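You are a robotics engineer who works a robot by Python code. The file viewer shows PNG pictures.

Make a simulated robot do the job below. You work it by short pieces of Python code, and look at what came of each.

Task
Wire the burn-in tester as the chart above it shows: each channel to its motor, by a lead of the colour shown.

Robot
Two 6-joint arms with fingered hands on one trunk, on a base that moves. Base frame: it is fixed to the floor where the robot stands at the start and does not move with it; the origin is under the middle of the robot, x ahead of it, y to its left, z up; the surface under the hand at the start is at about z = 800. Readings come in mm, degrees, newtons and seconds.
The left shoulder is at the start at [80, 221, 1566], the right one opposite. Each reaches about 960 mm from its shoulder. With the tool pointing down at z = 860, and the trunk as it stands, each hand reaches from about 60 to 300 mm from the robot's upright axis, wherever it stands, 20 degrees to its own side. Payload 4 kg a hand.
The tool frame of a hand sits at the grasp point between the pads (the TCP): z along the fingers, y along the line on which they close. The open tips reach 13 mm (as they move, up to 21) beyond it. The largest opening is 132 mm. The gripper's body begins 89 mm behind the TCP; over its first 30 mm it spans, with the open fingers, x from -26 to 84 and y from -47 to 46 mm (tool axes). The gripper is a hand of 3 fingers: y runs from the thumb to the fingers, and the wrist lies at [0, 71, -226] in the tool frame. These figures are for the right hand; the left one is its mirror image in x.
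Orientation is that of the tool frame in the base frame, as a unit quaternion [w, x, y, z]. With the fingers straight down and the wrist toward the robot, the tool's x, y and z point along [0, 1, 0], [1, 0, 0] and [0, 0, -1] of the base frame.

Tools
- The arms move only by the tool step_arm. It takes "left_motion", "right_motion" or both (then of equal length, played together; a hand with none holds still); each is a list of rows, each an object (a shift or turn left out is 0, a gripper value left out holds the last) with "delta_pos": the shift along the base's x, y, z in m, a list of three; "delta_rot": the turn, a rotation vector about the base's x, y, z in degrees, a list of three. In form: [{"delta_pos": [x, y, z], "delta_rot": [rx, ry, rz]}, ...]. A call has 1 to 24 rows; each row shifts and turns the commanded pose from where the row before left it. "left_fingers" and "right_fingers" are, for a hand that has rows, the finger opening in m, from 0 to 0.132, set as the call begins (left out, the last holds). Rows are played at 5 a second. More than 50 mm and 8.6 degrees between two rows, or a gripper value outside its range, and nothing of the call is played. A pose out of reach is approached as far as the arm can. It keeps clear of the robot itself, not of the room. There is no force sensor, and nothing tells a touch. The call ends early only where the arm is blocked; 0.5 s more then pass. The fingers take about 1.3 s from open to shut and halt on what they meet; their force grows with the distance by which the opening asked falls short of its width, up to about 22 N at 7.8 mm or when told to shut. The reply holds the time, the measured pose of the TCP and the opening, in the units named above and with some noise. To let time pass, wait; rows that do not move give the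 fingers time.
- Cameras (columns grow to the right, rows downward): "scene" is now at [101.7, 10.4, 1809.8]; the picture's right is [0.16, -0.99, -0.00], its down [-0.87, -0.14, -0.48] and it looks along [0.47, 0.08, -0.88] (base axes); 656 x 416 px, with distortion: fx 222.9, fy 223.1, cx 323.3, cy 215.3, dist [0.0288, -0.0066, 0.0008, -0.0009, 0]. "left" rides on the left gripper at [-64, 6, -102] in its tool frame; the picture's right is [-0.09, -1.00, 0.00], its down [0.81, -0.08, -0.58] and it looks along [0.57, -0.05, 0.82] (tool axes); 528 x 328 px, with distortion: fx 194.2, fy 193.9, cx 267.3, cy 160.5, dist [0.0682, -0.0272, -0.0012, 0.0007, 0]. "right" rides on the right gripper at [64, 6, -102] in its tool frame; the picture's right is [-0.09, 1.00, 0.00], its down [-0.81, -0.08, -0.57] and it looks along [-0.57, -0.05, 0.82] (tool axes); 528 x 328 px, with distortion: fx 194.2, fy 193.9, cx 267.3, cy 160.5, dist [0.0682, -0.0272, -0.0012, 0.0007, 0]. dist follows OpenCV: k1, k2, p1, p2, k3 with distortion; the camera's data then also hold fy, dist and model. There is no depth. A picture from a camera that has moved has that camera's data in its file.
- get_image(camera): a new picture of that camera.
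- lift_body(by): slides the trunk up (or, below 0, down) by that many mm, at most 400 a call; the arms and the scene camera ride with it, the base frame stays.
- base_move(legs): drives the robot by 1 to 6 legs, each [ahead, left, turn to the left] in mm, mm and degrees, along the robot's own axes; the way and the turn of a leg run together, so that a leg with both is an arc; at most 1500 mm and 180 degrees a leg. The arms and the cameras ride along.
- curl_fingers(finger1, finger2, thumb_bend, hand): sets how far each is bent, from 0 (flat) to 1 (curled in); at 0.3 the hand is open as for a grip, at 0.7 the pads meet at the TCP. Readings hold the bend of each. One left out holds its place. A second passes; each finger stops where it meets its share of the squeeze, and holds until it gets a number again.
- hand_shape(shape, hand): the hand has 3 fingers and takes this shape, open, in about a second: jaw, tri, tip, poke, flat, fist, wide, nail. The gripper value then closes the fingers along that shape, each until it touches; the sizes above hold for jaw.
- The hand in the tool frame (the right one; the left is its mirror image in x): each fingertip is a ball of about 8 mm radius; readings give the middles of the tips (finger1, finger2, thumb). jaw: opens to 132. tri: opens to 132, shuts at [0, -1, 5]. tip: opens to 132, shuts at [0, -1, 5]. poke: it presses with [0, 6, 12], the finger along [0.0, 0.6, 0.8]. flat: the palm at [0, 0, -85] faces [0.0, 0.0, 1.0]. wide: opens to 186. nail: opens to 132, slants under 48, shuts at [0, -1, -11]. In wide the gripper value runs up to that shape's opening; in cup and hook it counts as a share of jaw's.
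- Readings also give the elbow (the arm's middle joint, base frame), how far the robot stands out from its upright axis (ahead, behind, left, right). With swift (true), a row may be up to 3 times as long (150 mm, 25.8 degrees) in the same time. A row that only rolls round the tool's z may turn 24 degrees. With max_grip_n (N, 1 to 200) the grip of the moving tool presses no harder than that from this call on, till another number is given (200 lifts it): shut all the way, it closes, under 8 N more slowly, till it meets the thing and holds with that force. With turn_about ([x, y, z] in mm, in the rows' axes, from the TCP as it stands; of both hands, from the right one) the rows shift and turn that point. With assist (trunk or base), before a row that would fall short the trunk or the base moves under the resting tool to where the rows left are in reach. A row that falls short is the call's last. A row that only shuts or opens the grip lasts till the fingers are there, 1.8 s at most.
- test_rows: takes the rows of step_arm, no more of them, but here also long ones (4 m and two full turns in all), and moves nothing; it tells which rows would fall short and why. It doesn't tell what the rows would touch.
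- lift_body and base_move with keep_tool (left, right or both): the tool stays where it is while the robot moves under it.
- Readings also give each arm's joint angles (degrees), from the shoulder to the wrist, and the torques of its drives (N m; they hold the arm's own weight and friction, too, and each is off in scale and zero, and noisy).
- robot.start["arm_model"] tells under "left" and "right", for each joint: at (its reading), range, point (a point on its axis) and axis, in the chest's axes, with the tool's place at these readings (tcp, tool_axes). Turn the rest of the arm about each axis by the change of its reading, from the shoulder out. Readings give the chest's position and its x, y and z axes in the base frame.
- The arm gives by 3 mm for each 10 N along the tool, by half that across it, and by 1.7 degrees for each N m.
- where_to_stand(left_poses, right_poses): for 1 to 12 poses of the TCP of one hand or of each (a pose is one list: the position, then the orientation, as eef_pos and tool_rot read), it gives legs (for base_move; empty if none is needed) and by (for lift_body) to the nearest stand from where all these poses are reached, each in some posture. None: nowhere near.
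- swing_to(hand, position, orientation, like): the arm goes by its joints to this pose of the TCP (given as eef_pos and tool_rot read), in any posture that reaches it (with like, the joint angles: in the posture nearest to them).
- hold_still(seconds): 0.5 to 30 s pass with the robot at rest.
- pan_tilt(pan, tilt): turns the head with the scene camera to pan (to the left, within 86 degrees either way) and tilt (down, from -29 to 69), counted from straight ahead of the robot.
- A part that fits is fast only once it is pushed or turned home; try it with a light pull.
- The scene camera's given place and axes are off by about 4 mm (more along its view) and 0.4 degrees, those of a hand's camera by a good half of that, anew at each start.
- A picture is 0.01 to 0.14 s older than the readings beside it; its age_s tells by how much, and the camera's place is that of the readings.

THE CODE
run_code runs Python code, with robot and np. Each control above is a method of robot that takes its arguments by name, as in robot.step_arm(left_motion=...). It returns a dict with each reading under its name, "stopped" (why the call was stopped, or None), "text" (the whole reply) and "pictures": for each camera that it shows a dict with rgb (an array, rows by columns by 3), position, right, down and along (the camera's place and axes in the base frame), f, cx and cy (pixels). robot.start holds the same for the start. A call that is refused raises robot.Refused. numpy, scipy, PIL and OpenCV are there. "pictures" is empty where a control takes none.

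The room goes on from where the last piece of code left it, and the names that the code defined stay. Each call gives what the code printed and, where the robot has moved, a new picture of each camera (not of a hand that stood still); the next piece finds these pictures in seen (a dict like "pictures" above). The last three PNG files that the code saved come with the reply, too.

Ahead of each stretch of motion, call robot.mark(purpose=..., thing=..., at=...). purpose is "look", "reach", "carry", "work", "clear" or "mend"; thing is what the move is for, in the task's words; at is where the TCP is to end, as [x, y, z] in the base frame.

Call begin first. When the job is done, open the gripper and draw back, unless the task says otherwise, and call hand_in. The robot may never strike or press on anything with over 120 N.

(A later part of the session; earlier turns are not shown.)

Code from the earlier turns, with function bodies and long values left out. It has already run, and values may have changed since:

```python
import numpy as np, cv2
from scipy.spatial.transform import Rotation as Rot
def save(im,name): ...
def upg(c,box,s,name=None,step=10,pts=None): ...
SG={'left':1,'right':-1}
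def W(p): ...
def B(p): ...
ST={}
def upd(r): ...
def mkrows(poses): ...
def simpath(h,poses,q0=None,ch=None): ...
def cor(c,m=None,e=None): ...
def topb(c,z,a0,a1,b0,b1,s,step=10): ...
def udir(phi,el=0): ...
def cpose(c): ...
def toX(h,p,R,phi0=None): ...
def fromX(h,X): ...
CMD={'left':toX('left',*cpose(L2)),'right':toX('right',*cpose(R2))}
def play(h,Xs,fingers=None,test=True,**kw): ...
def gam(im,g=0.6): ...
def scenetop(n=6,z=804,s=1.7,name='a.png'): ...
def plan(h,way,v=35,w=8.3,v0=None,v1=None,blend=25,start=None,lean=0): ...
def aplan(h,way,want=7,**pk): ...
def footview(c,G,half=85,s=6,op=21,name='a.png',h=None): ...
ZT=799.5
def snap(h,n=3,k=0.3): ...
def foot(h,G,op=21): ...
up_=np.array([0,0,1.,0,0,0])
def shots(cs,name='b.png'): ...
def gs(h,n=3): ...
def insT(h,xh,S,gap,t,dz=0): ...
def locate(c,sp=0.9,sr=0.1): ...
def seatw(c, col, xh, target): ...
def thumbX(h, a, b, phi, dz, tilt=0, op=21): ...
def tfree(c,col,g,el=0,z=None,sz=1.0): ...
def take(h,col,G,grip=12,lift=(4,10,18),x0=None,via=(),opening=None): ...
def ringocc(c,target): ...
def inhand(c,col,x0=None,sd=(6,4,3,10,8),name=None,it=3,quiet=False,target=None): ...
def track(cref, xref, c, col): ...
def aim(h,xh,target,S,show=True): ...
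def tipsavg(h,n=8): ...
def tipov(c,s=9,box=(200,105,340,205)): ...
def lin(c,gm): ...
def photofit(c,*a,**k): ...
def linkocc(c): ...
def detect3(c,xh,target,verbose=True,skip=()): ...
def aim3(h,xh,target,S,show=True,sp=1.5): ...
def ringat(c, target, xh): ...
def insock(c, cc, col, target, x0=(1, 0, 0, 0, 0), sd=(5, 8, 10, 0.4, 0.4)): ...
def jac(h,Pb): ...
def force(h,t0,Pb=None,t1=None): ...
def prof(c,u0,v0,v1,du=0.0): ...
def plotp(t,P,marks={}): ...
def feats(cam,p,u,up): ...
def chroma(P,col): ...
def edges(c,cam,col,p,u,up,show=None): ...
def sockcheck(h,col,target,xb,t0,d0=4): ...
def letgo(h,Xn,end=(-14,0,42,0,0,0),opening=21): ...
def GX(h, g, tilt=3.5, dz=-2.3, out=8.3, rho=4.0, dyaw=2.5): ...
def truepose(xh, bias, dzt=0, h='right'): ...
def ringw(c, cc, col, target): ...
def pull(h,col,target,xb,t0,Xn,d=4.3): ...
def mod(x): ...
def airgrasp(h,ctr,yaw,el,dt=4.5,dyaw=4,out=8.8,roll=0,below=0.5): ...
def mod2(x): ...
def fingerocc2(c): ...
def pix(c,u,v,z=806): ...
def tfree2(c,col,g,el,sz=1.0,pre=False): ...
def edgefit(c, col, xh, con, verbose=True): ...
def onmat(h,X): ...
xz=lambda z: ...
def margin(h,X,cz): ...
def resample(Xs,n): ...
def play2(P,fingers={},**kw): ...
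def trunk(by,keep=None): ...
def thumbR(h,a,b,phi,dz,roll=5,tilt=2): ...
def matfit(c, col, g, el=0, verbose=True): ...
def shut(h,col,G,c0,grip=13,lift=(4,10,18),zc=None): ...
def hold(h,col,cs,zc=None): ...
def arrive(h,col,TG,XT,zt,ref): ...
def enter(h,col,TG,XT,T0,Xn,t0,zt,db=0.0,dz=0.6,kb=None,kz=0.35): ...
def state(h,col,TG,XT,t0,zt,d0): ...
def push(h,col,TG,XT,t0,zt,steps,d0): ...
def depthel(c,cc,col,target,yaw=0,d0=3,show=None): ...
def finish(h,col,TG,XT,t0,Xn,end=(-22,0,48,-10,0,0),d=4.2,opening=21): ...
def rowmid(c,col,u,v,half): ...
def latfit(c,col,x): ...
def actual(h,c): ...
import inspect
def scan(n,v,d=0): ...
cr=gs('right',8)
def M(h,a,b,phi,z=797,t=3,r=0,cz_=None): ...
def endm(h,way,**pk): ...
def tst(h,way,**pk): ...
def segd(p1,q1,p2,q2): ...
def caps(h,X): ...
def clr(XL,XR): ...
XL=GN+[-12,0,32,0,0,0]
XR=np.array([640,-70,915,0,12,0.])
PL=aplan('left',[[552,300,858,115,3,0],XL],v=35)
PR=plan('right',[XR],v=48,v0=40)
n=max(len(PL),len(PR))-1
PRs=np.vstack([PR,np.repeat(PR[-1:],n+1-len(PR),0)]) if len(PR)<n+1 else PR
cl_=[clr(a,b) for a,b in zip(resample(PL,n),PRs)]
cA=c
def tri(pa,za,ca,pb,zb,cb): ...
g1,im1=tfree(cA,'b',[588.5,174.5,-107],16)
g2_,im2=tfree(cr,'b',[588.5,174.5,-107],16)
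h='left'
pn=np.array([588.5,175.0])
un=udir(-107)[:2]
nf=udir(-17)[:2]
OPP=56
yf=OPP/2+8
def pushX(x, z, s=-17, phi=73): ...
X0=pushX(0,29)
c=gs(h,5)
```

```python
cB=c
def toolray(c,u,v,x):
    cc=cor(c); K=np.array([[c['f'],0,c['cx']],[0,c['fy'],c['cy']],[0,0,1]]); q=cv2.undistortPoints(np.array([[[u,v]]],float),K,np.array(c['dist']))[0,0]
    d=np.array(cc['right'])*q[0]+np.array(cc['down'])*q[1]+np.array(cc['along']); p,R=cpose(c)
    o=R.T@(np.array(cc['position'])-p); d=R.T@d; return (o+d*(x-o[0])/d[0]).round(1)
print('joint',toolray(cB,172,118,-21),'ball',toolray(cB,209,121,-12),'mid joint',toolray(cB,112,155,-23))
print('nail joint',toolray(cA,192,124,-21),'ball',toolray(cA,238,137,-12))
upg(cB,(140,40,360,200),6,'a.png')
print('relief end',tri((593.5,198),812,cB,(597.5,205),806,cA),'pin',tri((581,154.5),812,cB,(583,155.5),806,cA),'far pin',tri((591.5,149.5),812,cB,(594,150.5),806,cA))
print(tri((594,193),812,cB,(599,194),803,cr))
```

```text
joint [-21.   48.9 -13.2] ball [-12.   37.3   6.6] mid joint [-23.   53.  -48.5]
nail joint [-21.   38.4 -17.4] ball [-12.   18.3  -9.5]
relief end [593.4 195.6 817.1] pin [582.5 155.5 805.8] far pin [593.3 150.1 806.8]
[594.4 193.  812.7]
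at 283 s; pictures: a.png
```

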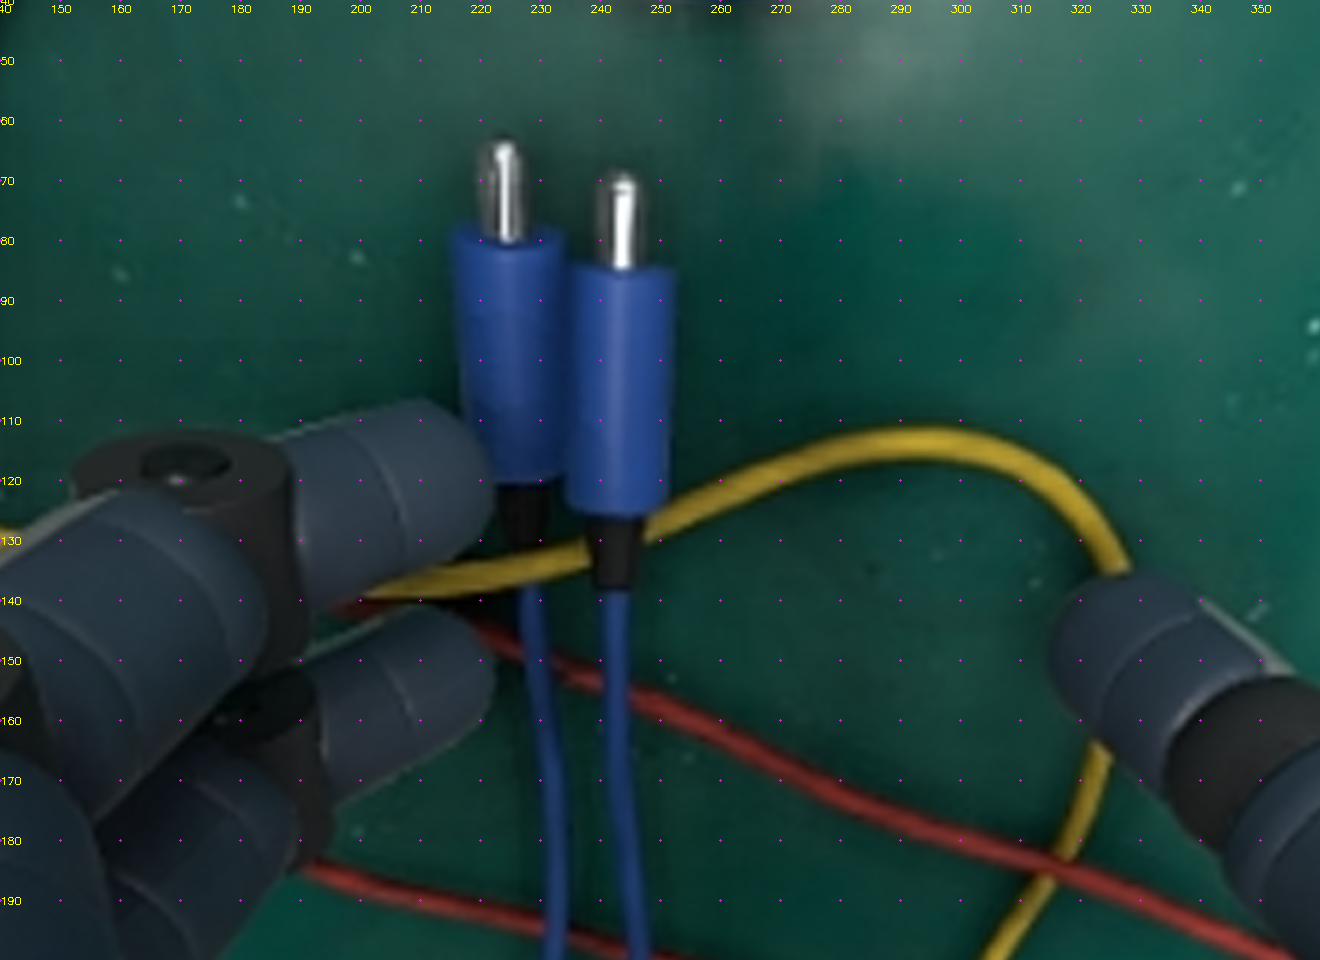

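```python
def PX(x,z,db=5.0): return np.r_[X0[0]-x,X0[1]+db,ZT+z+5.3,73,0,0]
robot.mark(purpose='work',thing='slide the top blue plug away from the other blue plug',at=W(PX(29,11.5)[:3]).round().tolist())
play(h,[CMD[h],PX(1,24),PX(5,21),PX(9,20.3),PX(13,19),PX(17,16.5),PX(21,13),PX(25,12),PX(29,11.5)],test=False)
c=gs(h,5)
save(gam(topb(cor(c),807,520,650,120,240,9,step=10),0.7),'a.png'); upg(c,(140,40,360,200),6,'b.png')
```

```text
left t=285.0 cmd [544.4 202.4 816.3  73.    0.    0. ] read-cmd [ 0.5 -1.9  0.9 -0.3 -0.1 -0.2] cam-cmd [ 1.24 -0.88  2.32 -0.39 -0.24 -0.13]
   w=55.8 tips=[[-12.0, 36.2, 5.1], [12.2, 35.5, 4.9], [-0.7, -37.4, 4.4]] bend=[0.53, 0.53, 0.53] tq=[-1.38, 10.01, -0.33, 4.9, 0.66, -0.37, -0.05]
at 285 s; pictures: scene, left, a.png, b.png
```

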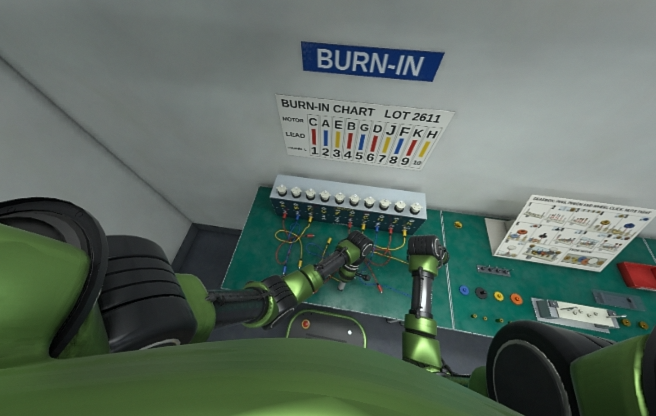

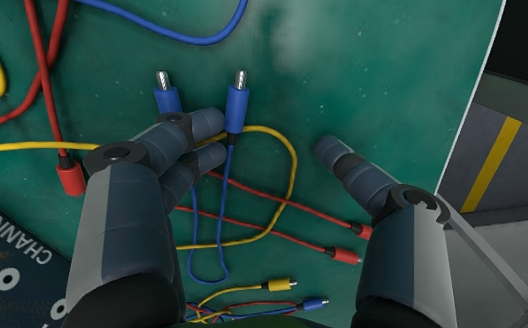

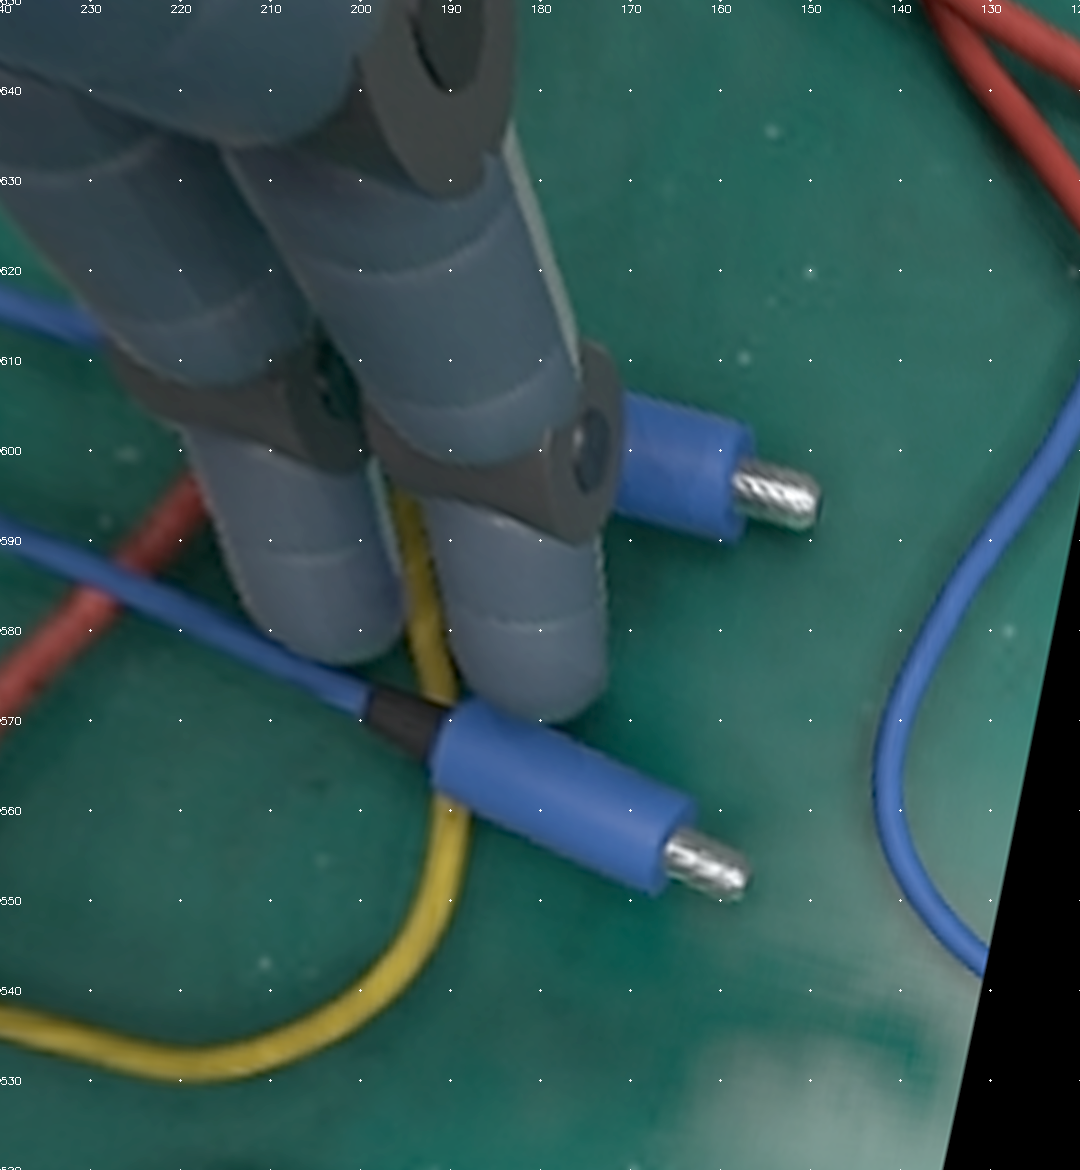

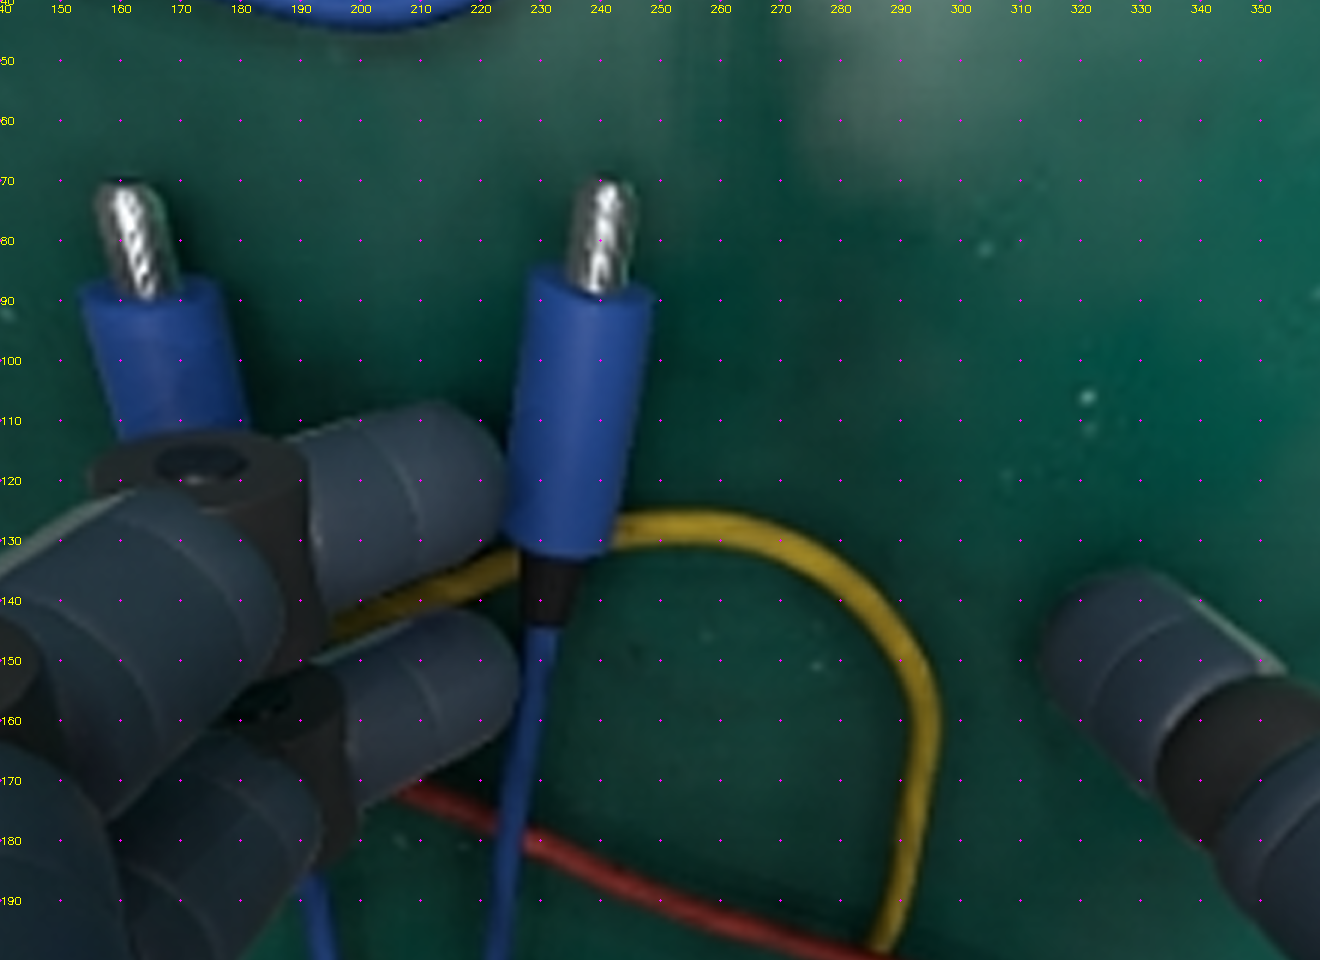

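```python
g,im=tfree(c,'b',[560,178,-115],-8); save(im,'b.png')
ph=g[2]+180; un=udir(g[2])[:2]; nf=udir(g[2]+90)[:2]
G=np.r_[g[:2]+un*4.5+nf*0.5,ZT+8+5-0.7,ph,0,0]; print(G)
robot.mark(purpose='reach',thing='blue lead lying on top of the others',at=W(G[:3]).round().tolist())
X=CMD[h].copy()
play(h,[X,X+[2,0,7,-2,0,0],(X+G)/2+up_*15,G+up_*16],test=False)
play(h,[CMD[h],G+up_*15,G+up_*10,G+up_*5,G+up_*1.5,G],fingers=24,test=False)
c0=gs(h,4); upg(c0,(150,50,370,210),6,'a.png')
```

```text
on mat [ 561.16  176.98 -114.6    -4.98    0.63] z 807.1 rms 18.9
[559.74 172.68 811.8   65.4    0.     0.  ]
left t=287.6 cmd [559.7 172.7 811.8  65.4   0.    0. ] read-cmd [ 2.1 -2.2  2.8  0.2 -0.1 -0.2] cam-cmd [ 1.62 -1.69  2.84  0.07 -0.2  -0.12]
   w=24.4 tips=[[-12.1, 19.7, 5.7], [12.2, 18.9, 4.8], [0.3, -19.8, 2.3]] bend=[0.63, 0.64, 0.63] tq=[-1.08, 9.49, -0.5, 3.28, 0.68, -0.26, -0.07]
at 289 s; pictures: scene, left, b.png, a.png
```

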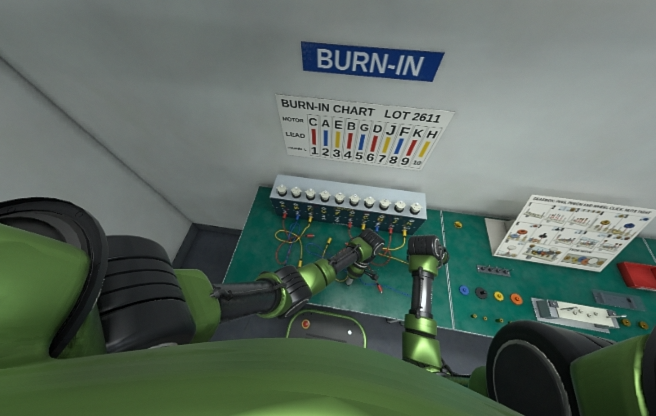

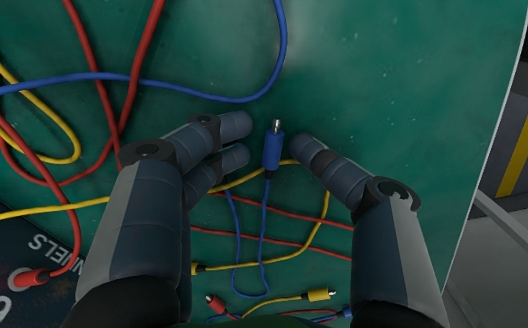

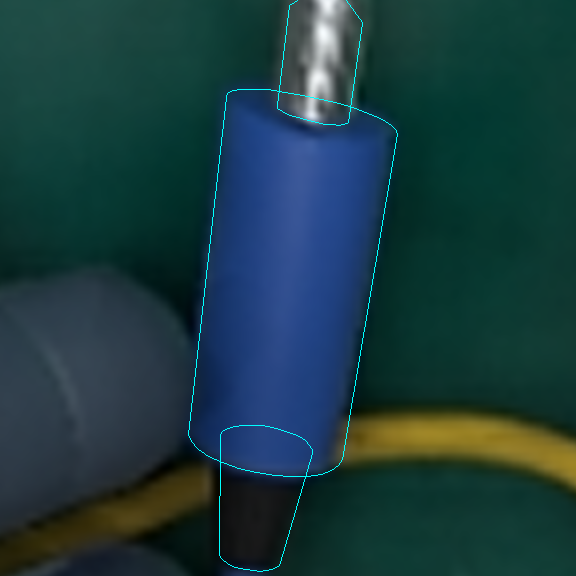

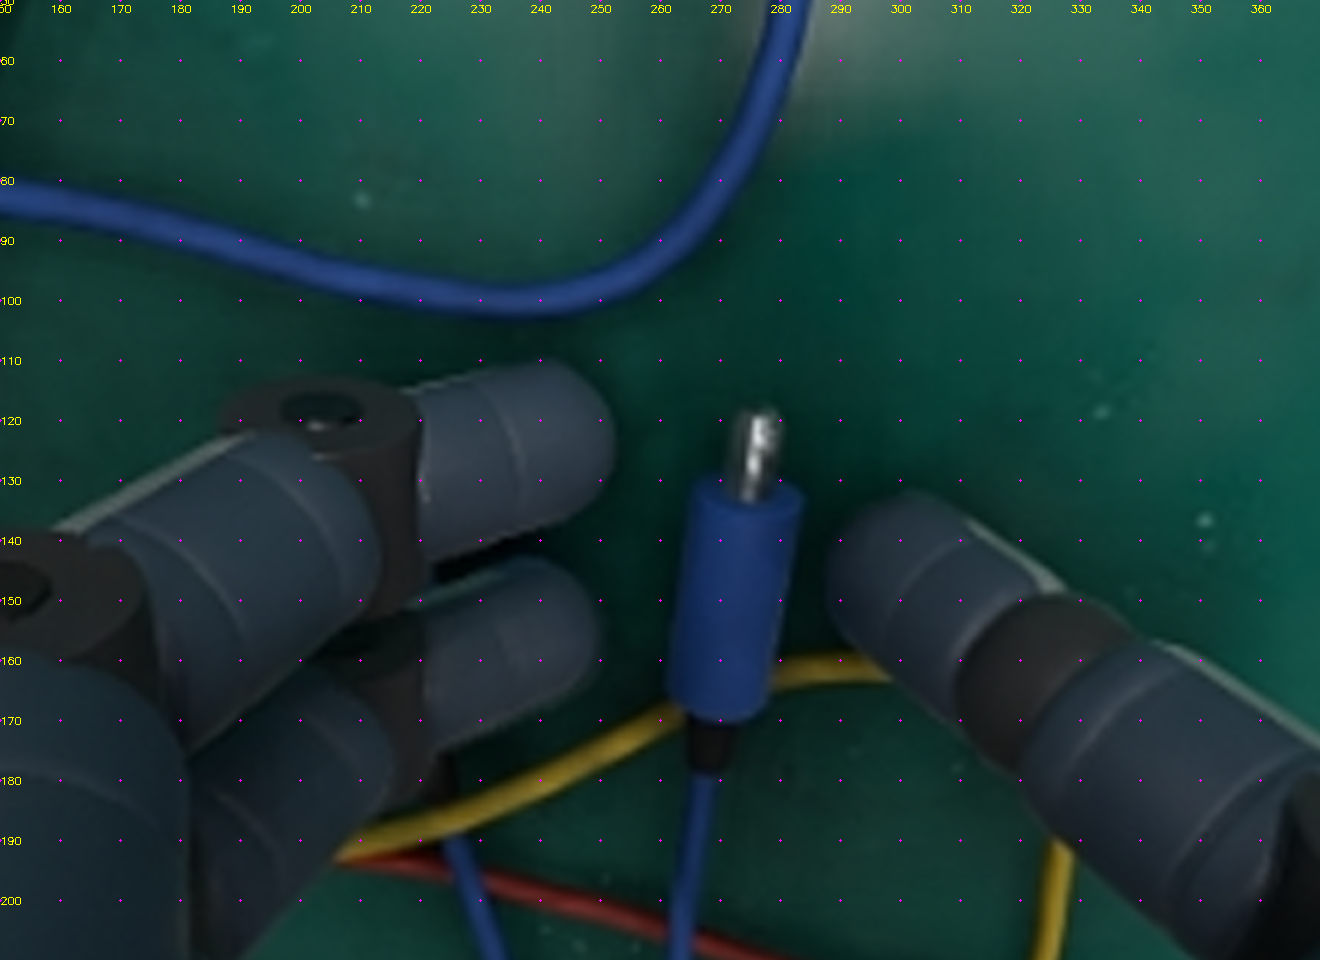

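```python
G1=G+np.r_[-un*2.0-nf*1.0,0.6,0,0,0]
play(h,[G,G1],test=False)
upd(robot.step_arm(left_motion=[{'delta_pos':[0,0,0]}],left_fingers=0.0,max_grip_n=7))
robot.mark(purpose='carry',thing='top blue lead end, off the yellow lead',at=W([476,432,812]).round().tolist())
play(h,[G1,G1+up_*5,G1+up_*13+[0,1,0,0,0,0],G1+up_*24+[0,3,0,0,0,0]],test=False)
c=gs(h,4); upg(c,(150,50,370,210),6,'a.png')
```

```text
STOP time: 292.0
left_eef_pos: [586.5, -20.3, 832.7]
left_tool_rot: [0.002, 0.92, 0.391, -0.002]
left_gripper_width: 8.5
left_shape: jaw
left_bend: [0.69, 0.68, 0.67]
left_fingertips: [[-12.0, 10.1, 5.0], [12.6, 12.0, 4.9], [0.5, -12.2, 4.1]]
left_joint angles: [-44.0, 14.0, 0.0, 63.7, 13.8, -115.1, 21.1]
left_joint torques: [-0.56, 11.49, -0.5, 4.43, 0.47, -0.37, -0.08]
left_elbow: [489.4, 224.4, 1167.6]
left hand out of reach, approached as far as the arm can: row 3 (row 3: joint 5 at its end (1 is at the shoulder); short by 4.0 mm and 0.0 degrees)
right_eef_pos: [581.8, -280.2, 914.3]
right_tool_rot: [0.105, 0.17, 0.98, -0.015]
right_gripper_width: 21.5
right_shape: nail
right_bend: [0.69, 0.69, 0.48]
right_fingertips: [[11.8, 19.6, -11.1], [-12.2, 18.9, -11.1], [-0.1, -20.4, -12.1]]
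right_joint angles: [4.2, -12.9, 0.0, 107.0, -39.3, -81.2, -87.8]
right_joint torques: [-0.77, 5.41, -0.84, 6.52, -0.48, 0.21, 0.09]
right_elbow: [243.2, -55.1, 1151.0]
left joints allow a turn about the tool's z of: [0.0, -150.0]
trunk travel left (down, up): [-777.0, 63.0]
robot x, y, heading: [287.3, 156.0, -19.4]
stands out: [475.0, 290.0, 321.0, 389.0]
chest position: [286.2, 154.5, 1523.7]
chest axes: [[0.943, -0.3329, -0.0014], [0.3329, 0.943, 0.0007], [0.0011, -0.0012, 1.0]]
head pan, tilt: [9.3, 61.3]
Traceback (most recent call last):
  File "code199", line 5, in <module>
    play(h,[G1,G1+up_*5,G1+up_*13+[0,1,0,0,0,0],G1+up_*24+[0,3,0,0,0,0]],test=False)
    ~~~~^^^^^^^^^^^^^^^^^^^^^^^^^^^^^^^^^^^^^^^^^^^^^^^^^^^^^^^^^^^^^^^^^^^^^^^^^^^^
  File "code24", line 50, in play
    print('STOP',r['text']); raise RuntimeError('stopped')
                             ^^^^^^^^^^^^^^^^^^^^^^^^^^^^^
RuntimeError: stopped
at 292 s; pictures: scene, left
```

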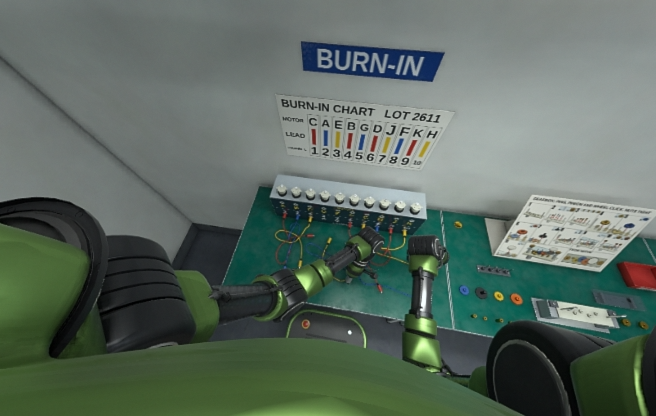

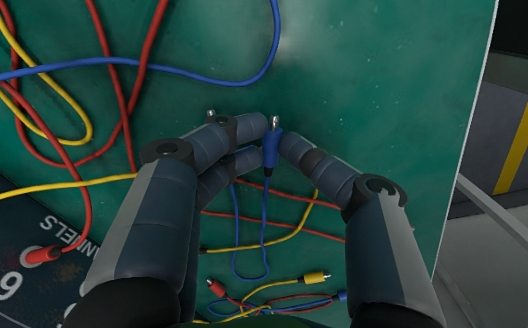

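```python
def readX(h): return toX(h,np.array(ST[h+'_eef_pos']),Rot.from_quat(np.roll(ST[h+'_tool_rot'],-1)).as_matrix(),CMD[h][3])
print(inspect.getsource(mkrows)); print(readX(h),CMD[h])
def LX(a,b,z,phi,L=0,t=0): return np.array([a,b,z,phi,t+L*np.cos(np.radians(phi)),-L*np.sin(np.radians(phi))])
CMD[h]=np.r_[CMD[h][:2],readX(h)[2],CMD[h][3:]]
way=[LX(564,188,850,63,12),LX(565,215,885,58,22),LX(558,295,920,38,28),LX(535,400,915,12,26),LX(515,462,880,-5,18),LX(482,440,840,-8,6),LX(473,432,822,-8,0)]
Xs=plan(h,way,v=32,v0=12,v1=10); o=simpath(h,[fromX(h,x) for x in Xs]); print(len(Xs),o[:,6].round(),o[:,7].max())
play(h,Xs)
c=gs(h,4); cs_=scenetop()
```

```text
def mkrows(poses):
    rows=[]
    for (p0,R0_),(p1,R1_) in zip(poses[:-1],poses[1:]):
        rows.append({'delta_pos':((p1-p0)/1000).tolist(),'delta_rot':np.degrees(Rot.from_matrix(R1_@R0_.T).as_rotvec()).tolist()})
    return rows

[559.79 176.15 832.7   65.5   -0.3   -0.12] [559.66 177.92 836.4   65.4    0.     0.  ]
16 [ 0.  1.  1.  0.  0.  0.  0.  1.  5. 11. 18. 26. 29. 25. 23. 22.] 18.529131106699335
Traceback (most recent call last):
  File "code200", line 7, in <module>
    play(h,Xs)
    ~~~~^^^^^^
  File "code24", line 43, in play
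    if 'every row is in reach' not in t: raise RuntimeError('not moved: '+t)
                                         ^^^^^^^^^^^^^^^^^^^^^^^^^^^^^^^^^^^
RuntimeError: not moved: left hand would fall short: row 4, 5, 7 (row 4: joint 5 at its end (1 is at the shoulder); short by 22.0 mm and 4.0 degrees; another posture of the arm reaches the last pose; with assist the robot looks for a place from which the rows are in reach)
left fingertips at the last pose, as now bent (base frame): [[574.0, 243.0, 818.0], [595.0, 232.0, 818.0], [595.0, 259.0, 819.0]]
at 292 s; pictures: scene
```

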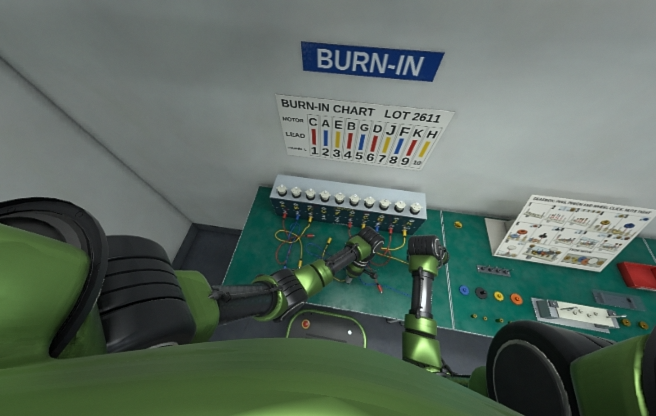

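```python
def LX(a,b,z,phi,L=0,t=0,h='left'):
    psi=np.degrees(np.arctan2(b-(243+SG[h]*221),a-290)); d=np.radians(psi-phi)
    return np.array([a,b,z,phi,t+L*np.cos(d),L*np.sin(d)])
def show(h,Xs):
    o=simpath(h,[fromX(h,x) for x in Xs]); print(len(Xs)-1,'rows, margins',o[:,6].round().astype(int).tolist(),'err',o[:,7].max().round(1)); return o[1:,6].min()>1 and o[1:,7].max()<0.5
way=[LX(564,188,846,58,12),LX(565,215,875,45,22),LX(558,295,912,22,28),LX(535,400,912,4,22),LX(515,462,880,-6,12),LX(482,440,840,-8,4),LX(473,432,822,-8,0)]
Xs=plan(h,way,v=32,v0=12,v1=10)
if show(h,Xs):
    play(h,Xs); c=gs(h,4); cs_=scenetop()
```

```text
16 rows, margins [0, 1, 3, 5, 6, 6, 9, 11, 12, 14, 18, 22, 26, 26, 25, 23, 22] err 0.7
left t=296.3 cmd [473. 432. 822.  -8.   0.   0.] read-cmd [-0.1 -2.6  1.2  0.2 -0.3 -0.2] cam-cmd [ 2.05 -2.43  1.22  0.02 -0.05 -0.26]
   w=8.9 tips=[[-11.5, 10.1, 4.2], [12.6, 12.0, 4.9], [0.5, -12.2, 4.1]] bend=[0.69, 0.68, 0.67] tq=[-0.83, -1.14, 0.11, 4.39, -0.04, -0.2, 0.03]
at 296 s; pictures: scene, left, a.png
```

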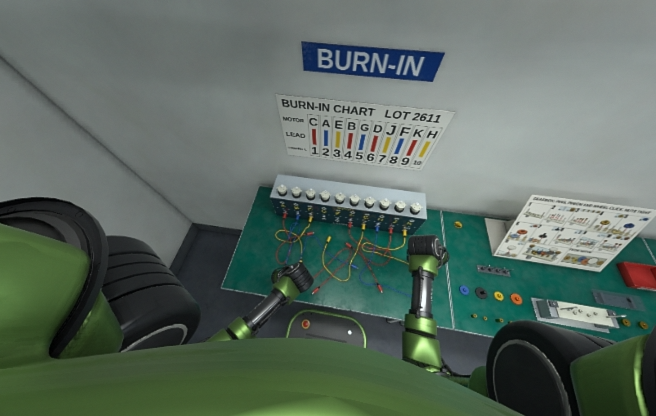

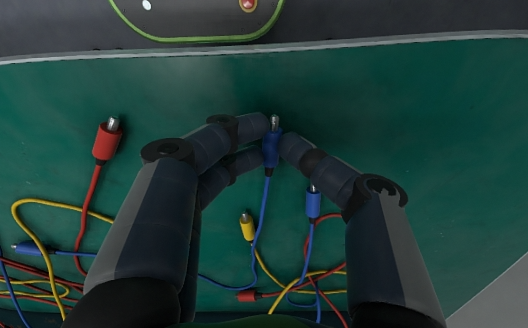

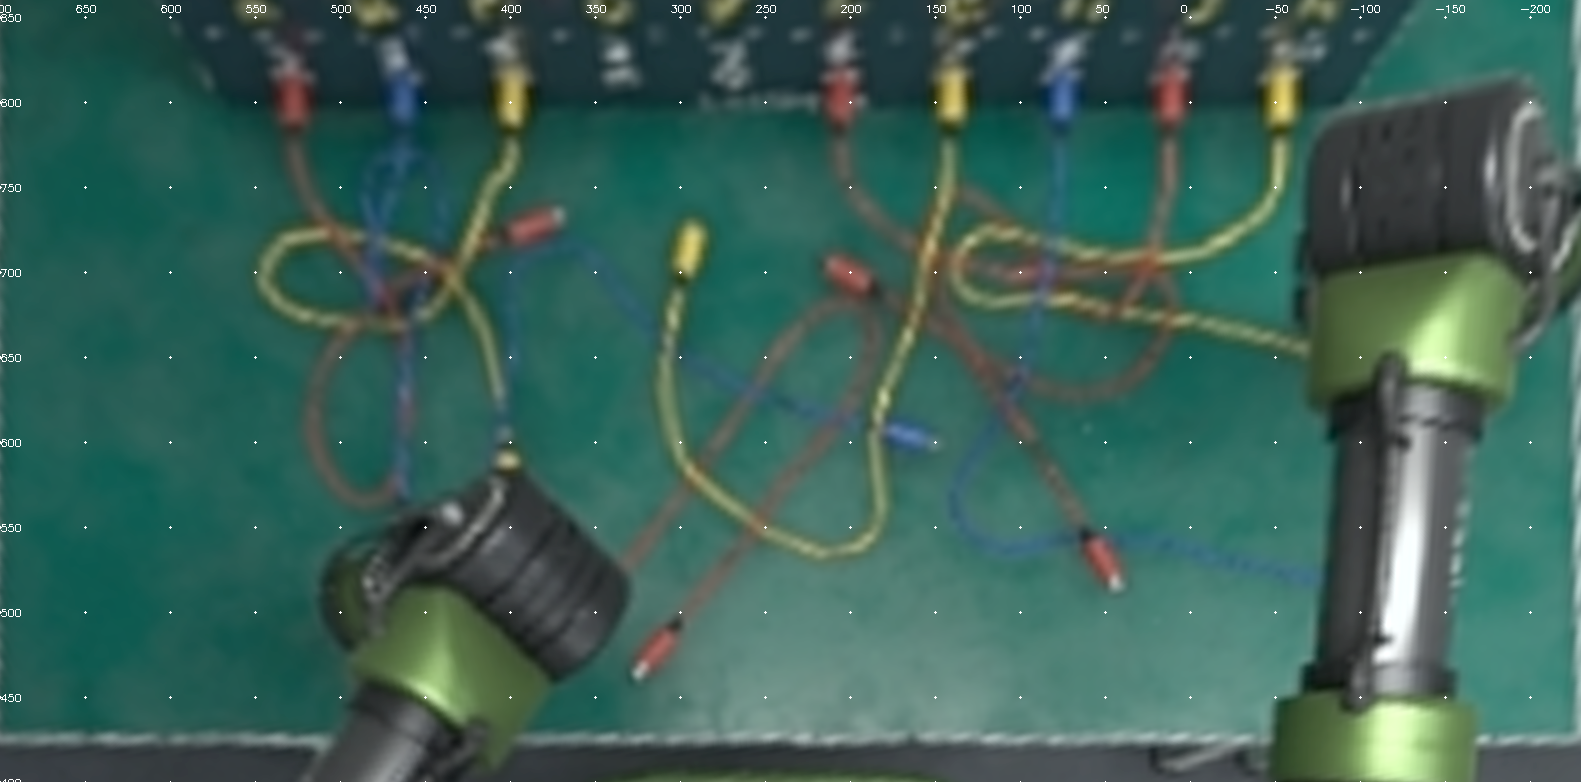

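```python
CMD[h]=CMD[h]+[0,-1.8,0,0,0,0]
X=CMD[h].copy()
play(h,[X,X-up_*5,X-up_*9],test=False)
gy=[705,297,-9]
def GJ(h,g,out=8.5,dz=-0.7,dyaw=0): return np.r_[np.array(g[:2])-udir(g[2])[:2]*out,ZT+13+dz,g[2]+dyaw,0,0]
G=GJ(h,gy)
robot.mark(purpose='clear',thing='blue plug laid aside',at=W(X[:3]+[0,0,25]).round().tolist())
X=CMD[h].copy()
play(h,[X,X,X+up_*8,X+up_*28+[6,0,0,0,0,0]],fingers=24,test=False,max_grip_n=200)
robot.mark(purpose='reach',thing='free plug of the yellow lead of channel 7',at=W(G[:3]).round().tolist())
Xs=plan(h,[[540,400,872,-8,0,0],[660,315,865,-9,0,0],G+up_*24],v=42,v0=25)
if show(h,Xs):
    play(h,Xs); c=gs(h,5); g,im=tfree(c,'y',gy,0); save(im,'b.png')
    cs_=scenetop()
```

```text
8 rows, margins [19, 17, 14, 13, 13, 13, 15, 18, 21] err 0.0
left t=301.4 cmd [696.6 298.3 835.8  -9.    0.    0. ] read-cmd [ 1.5 -1.8  0.4  0.1 -0.4 -0.2] cam-cmd [ 1.95 -0.79  1.14  0.17 -0.21 -0.25]
   w=24.9 tips=[[-11.7, 20.7, 4.6], [12.5, 19.3, 4.6], [0.2, -20.4, 4.4]] bend=[0.63, 0.63, 0.62] tq=[-1.0, 11.86, -0.56, 4.58, -0.08, -0.05, 0.0]
on mat [707.85 299.7  -14.42   3.34  -0.34] z 805.8 rms 6.5
at 301 s; pictures: scene, left, b.png, a.png
```

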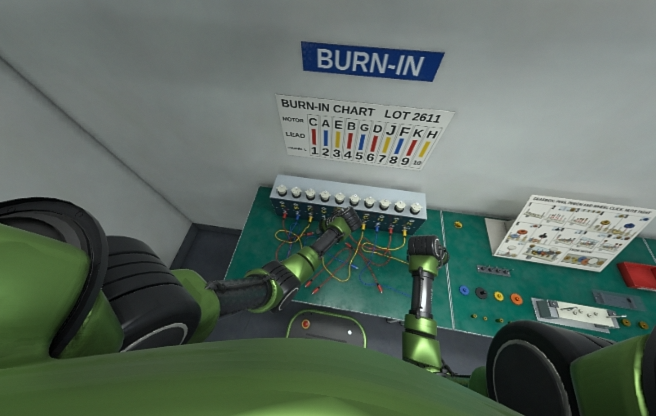

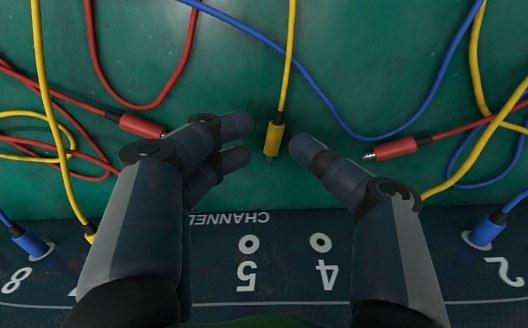

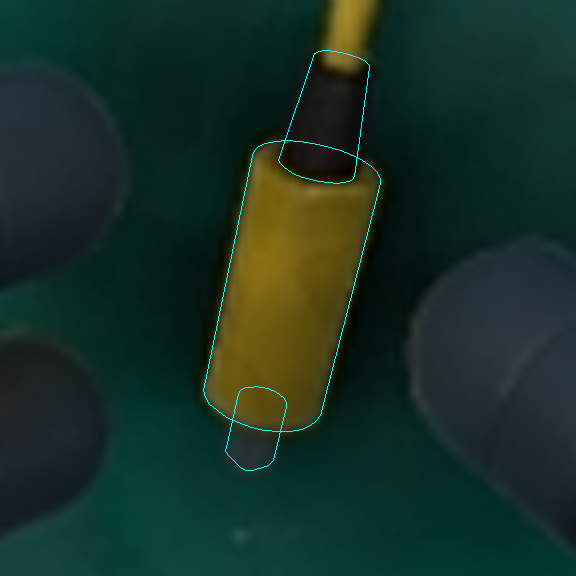

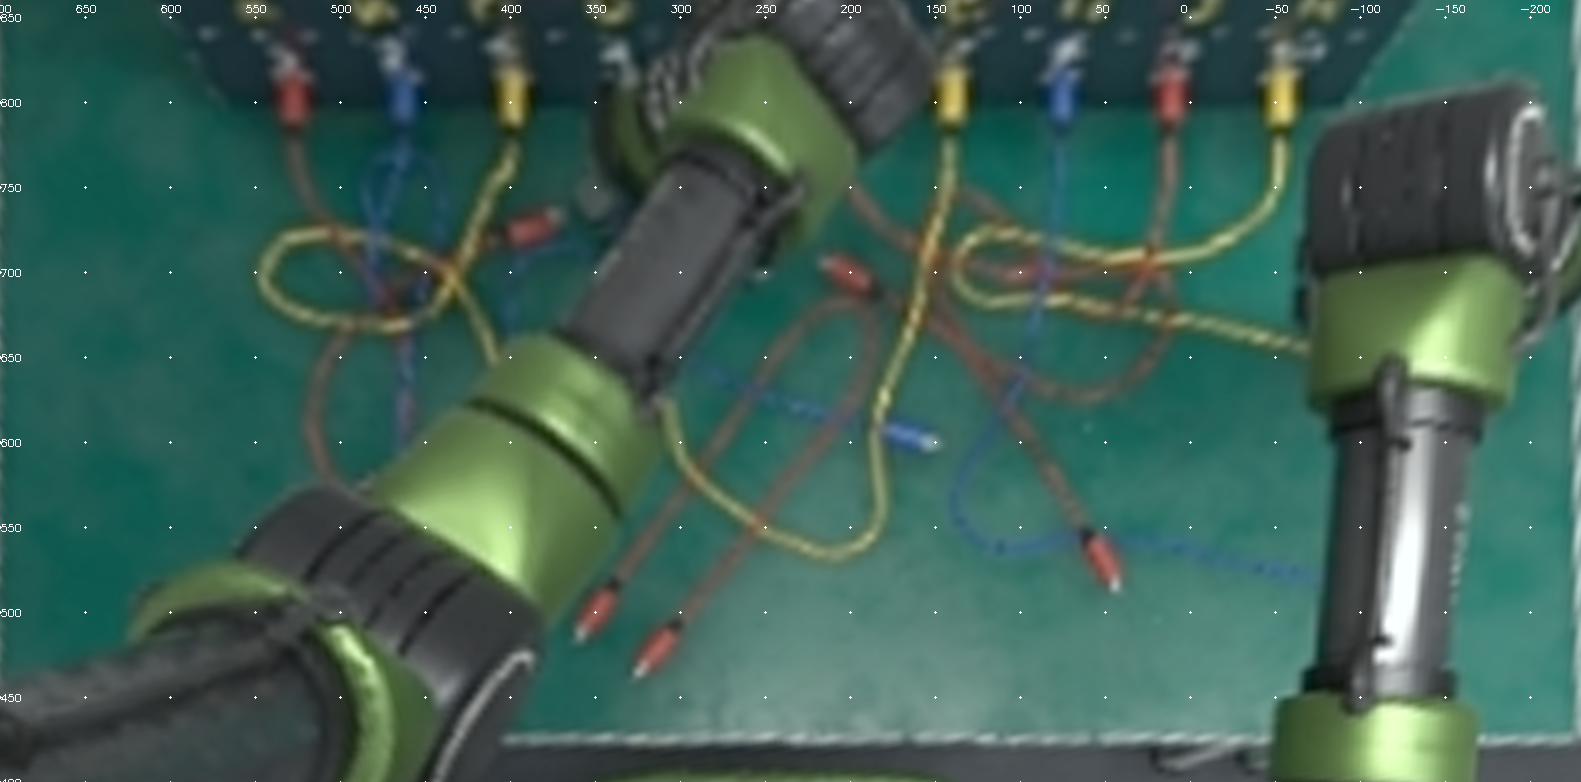

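```python
CMD[h]=CMD[h]+[1.6,-1.4,0.7,0,0,0]
G=GJ(h,g,out=6,dz=-0.7); print(G)
play(h,[CMD[h],G+up_*16,G+up_*8,G+up_*2.5,G],test=False)
c0=gs(h,3)
upd(robot.step_arm(left_motion=[{'delta_pos':[0,0,0]}],left_fingers=0.0,max_grip_n=8))
robot.mark(purpose='carry',thing='yellow plug, out of the way of the red lead',at=W([612,349,813]).round().tolist())
play(h,[G,G+up_*5,G+up_*13,G+up_*22+[-2,2,0,0,0,0]],test=False)
c=gs(h,4); shots((c0,c))
```

```text
[702.04 301.19 811.8  -14.42   0.     0.  ]
left t=302.8 cmd [702.  301.2 811.8 -14.4   0.    0. ] read-cmd [-0.5  1.   1.8 -0.1 -0.2 -0.2] cam-cmd [ 0.13  1.17  3.47 -0.13 -0.29 -0.12]
   w=23.9 tips=[[-11.9, 19.2, 4.6], [12.5, 19.3, 4.6], [0.4, -20.1, 4.4]] bend=[0.63, 0.63, 0.63] tq=[-0.64, 11.01, 0.35, 3.77, 0.2, 0.5, 0.02]
left t=305.6 cmd [700.  303.2 833.8 -14.4   0.    0. ] read-cmd [-0.7  0.2 -1.  -0.1 -0.3 -0.3] cam-cmd [ 0.95  2.19  0.52 -0.07 -0.23 -0.23]
   w=6.8 tips=[[-12.1, 9.6, 5.4], [11.9, 10.6, 5.6], [0.2, -12.0, 2.9]] bend=[0.69, 0.69, 0.67] tq=[-0.92, 11.88, -0.31, 5.21, -0.06, -0.14, -0.1]
at 306 s; pictures: scene, left, b.png
```

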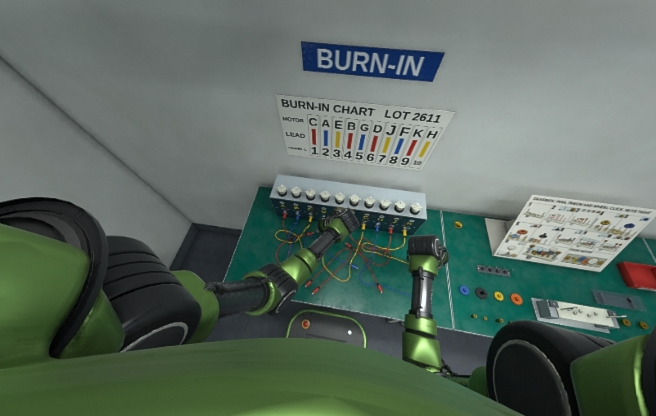

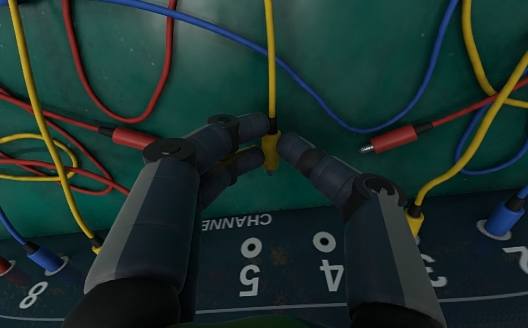

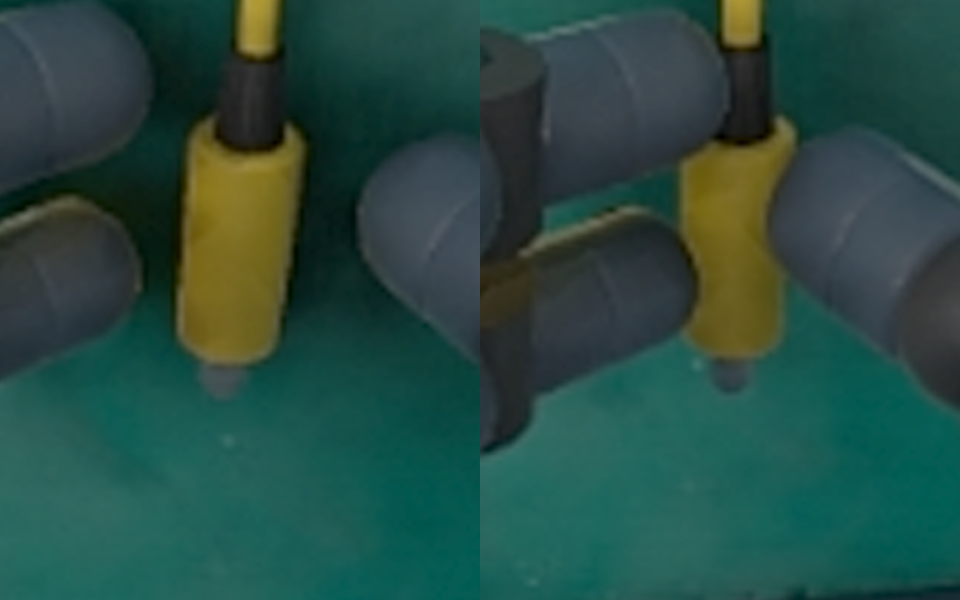

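```python
way=[LX(668,368,850,18,4),LX(598,425,850,52,10),LX(590,380,835,28,4),LX(612,350,819,10,0)]
Xs=plan(h,way,v=32,v0=15,v1=10)
if show(h,Xs):
    play(h,Xs); c=gs(h,4); cs_=scenetop()
```

```text
13 rows, margins [24, 20, 17, 13, 10, 7, 5, 4, 3, 4, 5, 6, 9, 11] err 0.0
left t=308.7 cmd [612. 350. 819.  10.   0.   0.] read-cmd [-0.5 -0.1 -0.9 -0.2 -0.4 -0.2] cam-cmd [-0.86  1.52 -0.02 -0.29 -0.37 -0.08]
   w=6.8 tips=[[-12.1, 9.6, 5.4], [11.9, 10.6, 5.6], [0.2, -12.0, 2.9]] bend=[0.69, 0.69, 0.67] tq=[-1.81, 7.82, 0.38, 4.32, -0.14, -0.25, -0.24]
at 309 s; pictures: scene, left, a.png
```

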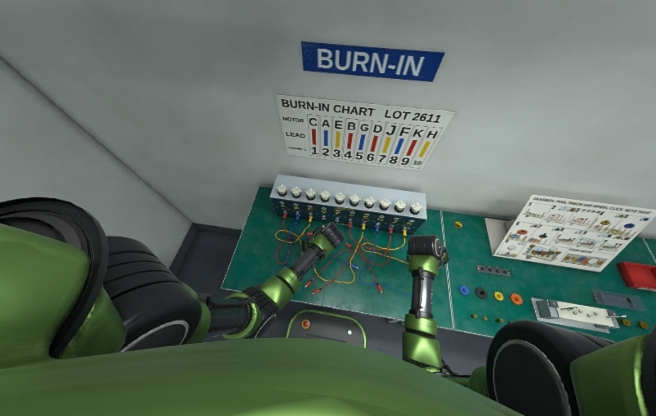

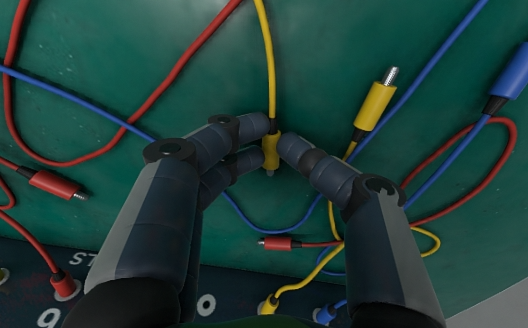

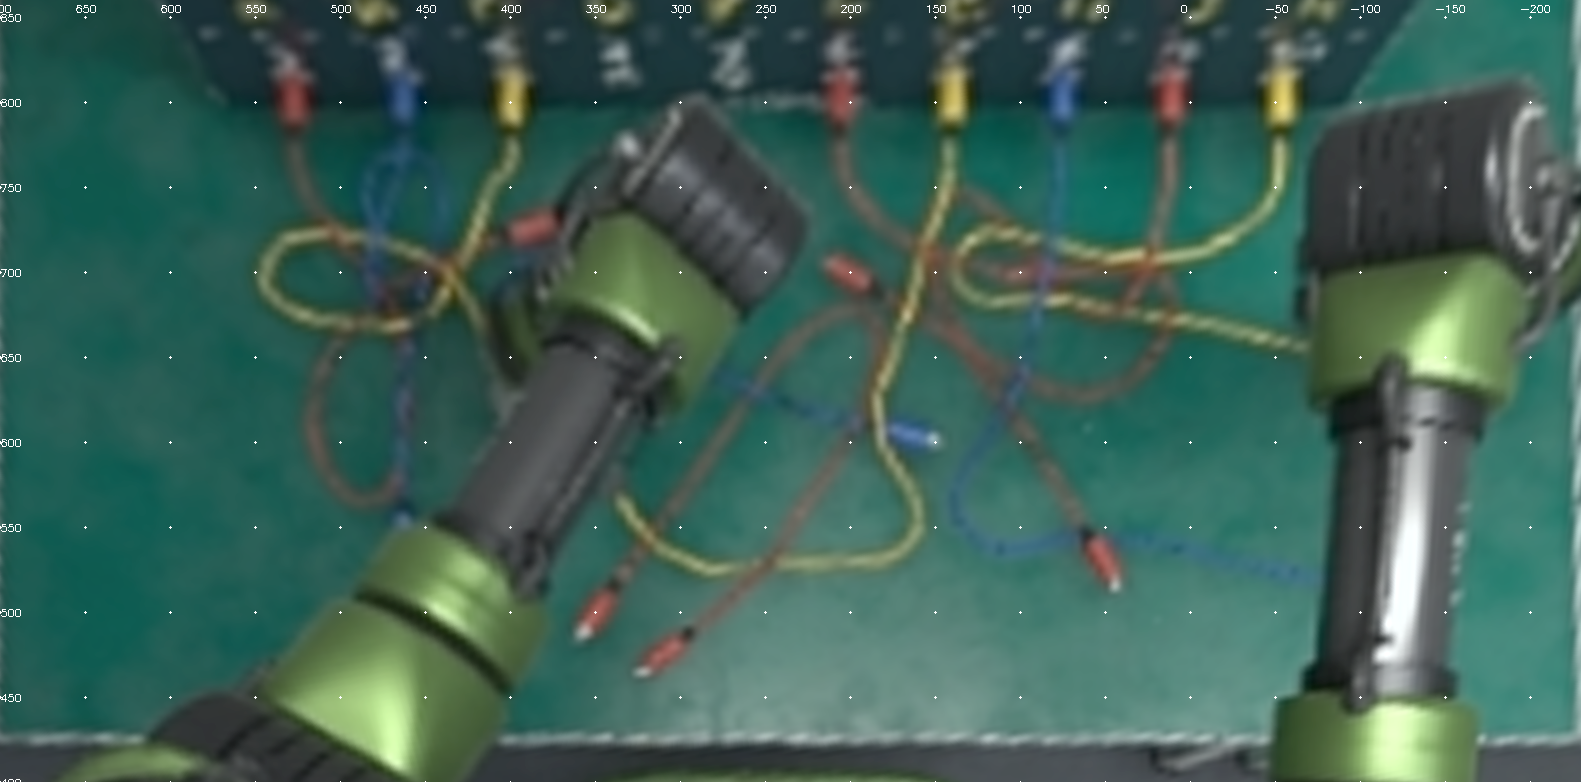

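```python
X=CMD[h].copy()
play(h,[X,X-up_*3,X-up_*4.5],test=False)
robot.mark(purpose='clear',thing='yellow plug laid aside',at=W(X[:3]+[-10,0,35]).round().tolist())
X=CMD[h].copy()
play(h,[X,X,X+up_*9,X+[-4,0,30,4,0,0]],fingers=24,test=False,max_grip_n=200)
col='r'; gr=[474.5,311,131]
G=GX(h,gr,tilt=3,rho=0,dyaw=3,out=8.5,dz=-2.6)
robot.mark(purpose='reach',thing='red lead for channel 4',at=W(G[:3]).round().tolist())
upd(robot.hand_shape(shape='nail',hand='left'))
Xs=aplan(h,[LX(560,335,846,60,8),G+up_*24],v=35)
if show(h,Xs):
    play(h,Xs,fingers=19); c=snap(h,5); g,im=matfit(c,col,gr,3); save(im,'b.png')
    G=GX(h,g,tilt=3,rho=0,dyaw=3,out=8.5,dz=-2.6); footview(c,G,70,7,op=19)
```

```text
plan rows 18 lean 32 margin 4.5
18 rows, margins [5, 4, 6, 8, 12, 17, 21, 26, 30, 32, 33, 33, 32, 29, 26, 22, 20, 17, 16] err 0.0
left t=316.6 cmd [479.9 305.  821.1 128.    3.    0. ] read-cmd [-0.   1.2  1.4  0.1 -0.4 -0.3] cam-cmd [-0.46  1.18  1.67  0.06 -0.47 -0.18]
   w=19.3 tips=[[-11.7, 18.2, -10.7], [12.0, 16.7, -10.5], [0.1, -18.7, -11.8]] bend=[0.7, 0.7, 0.49] tq=[-0.38, 2.25, -0.86, 3.69, 0.84, -0.14, -0.05]
on mat [474.74 310.88 128.3    4.23  -0.21] z 806.1 rms 7.0
matfit [474.12 311.67 128.3  805.61   0.46] [ 0.1  -0.34  0.03]
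at 317 s; pictures: scene, left, b.png, a.png
```

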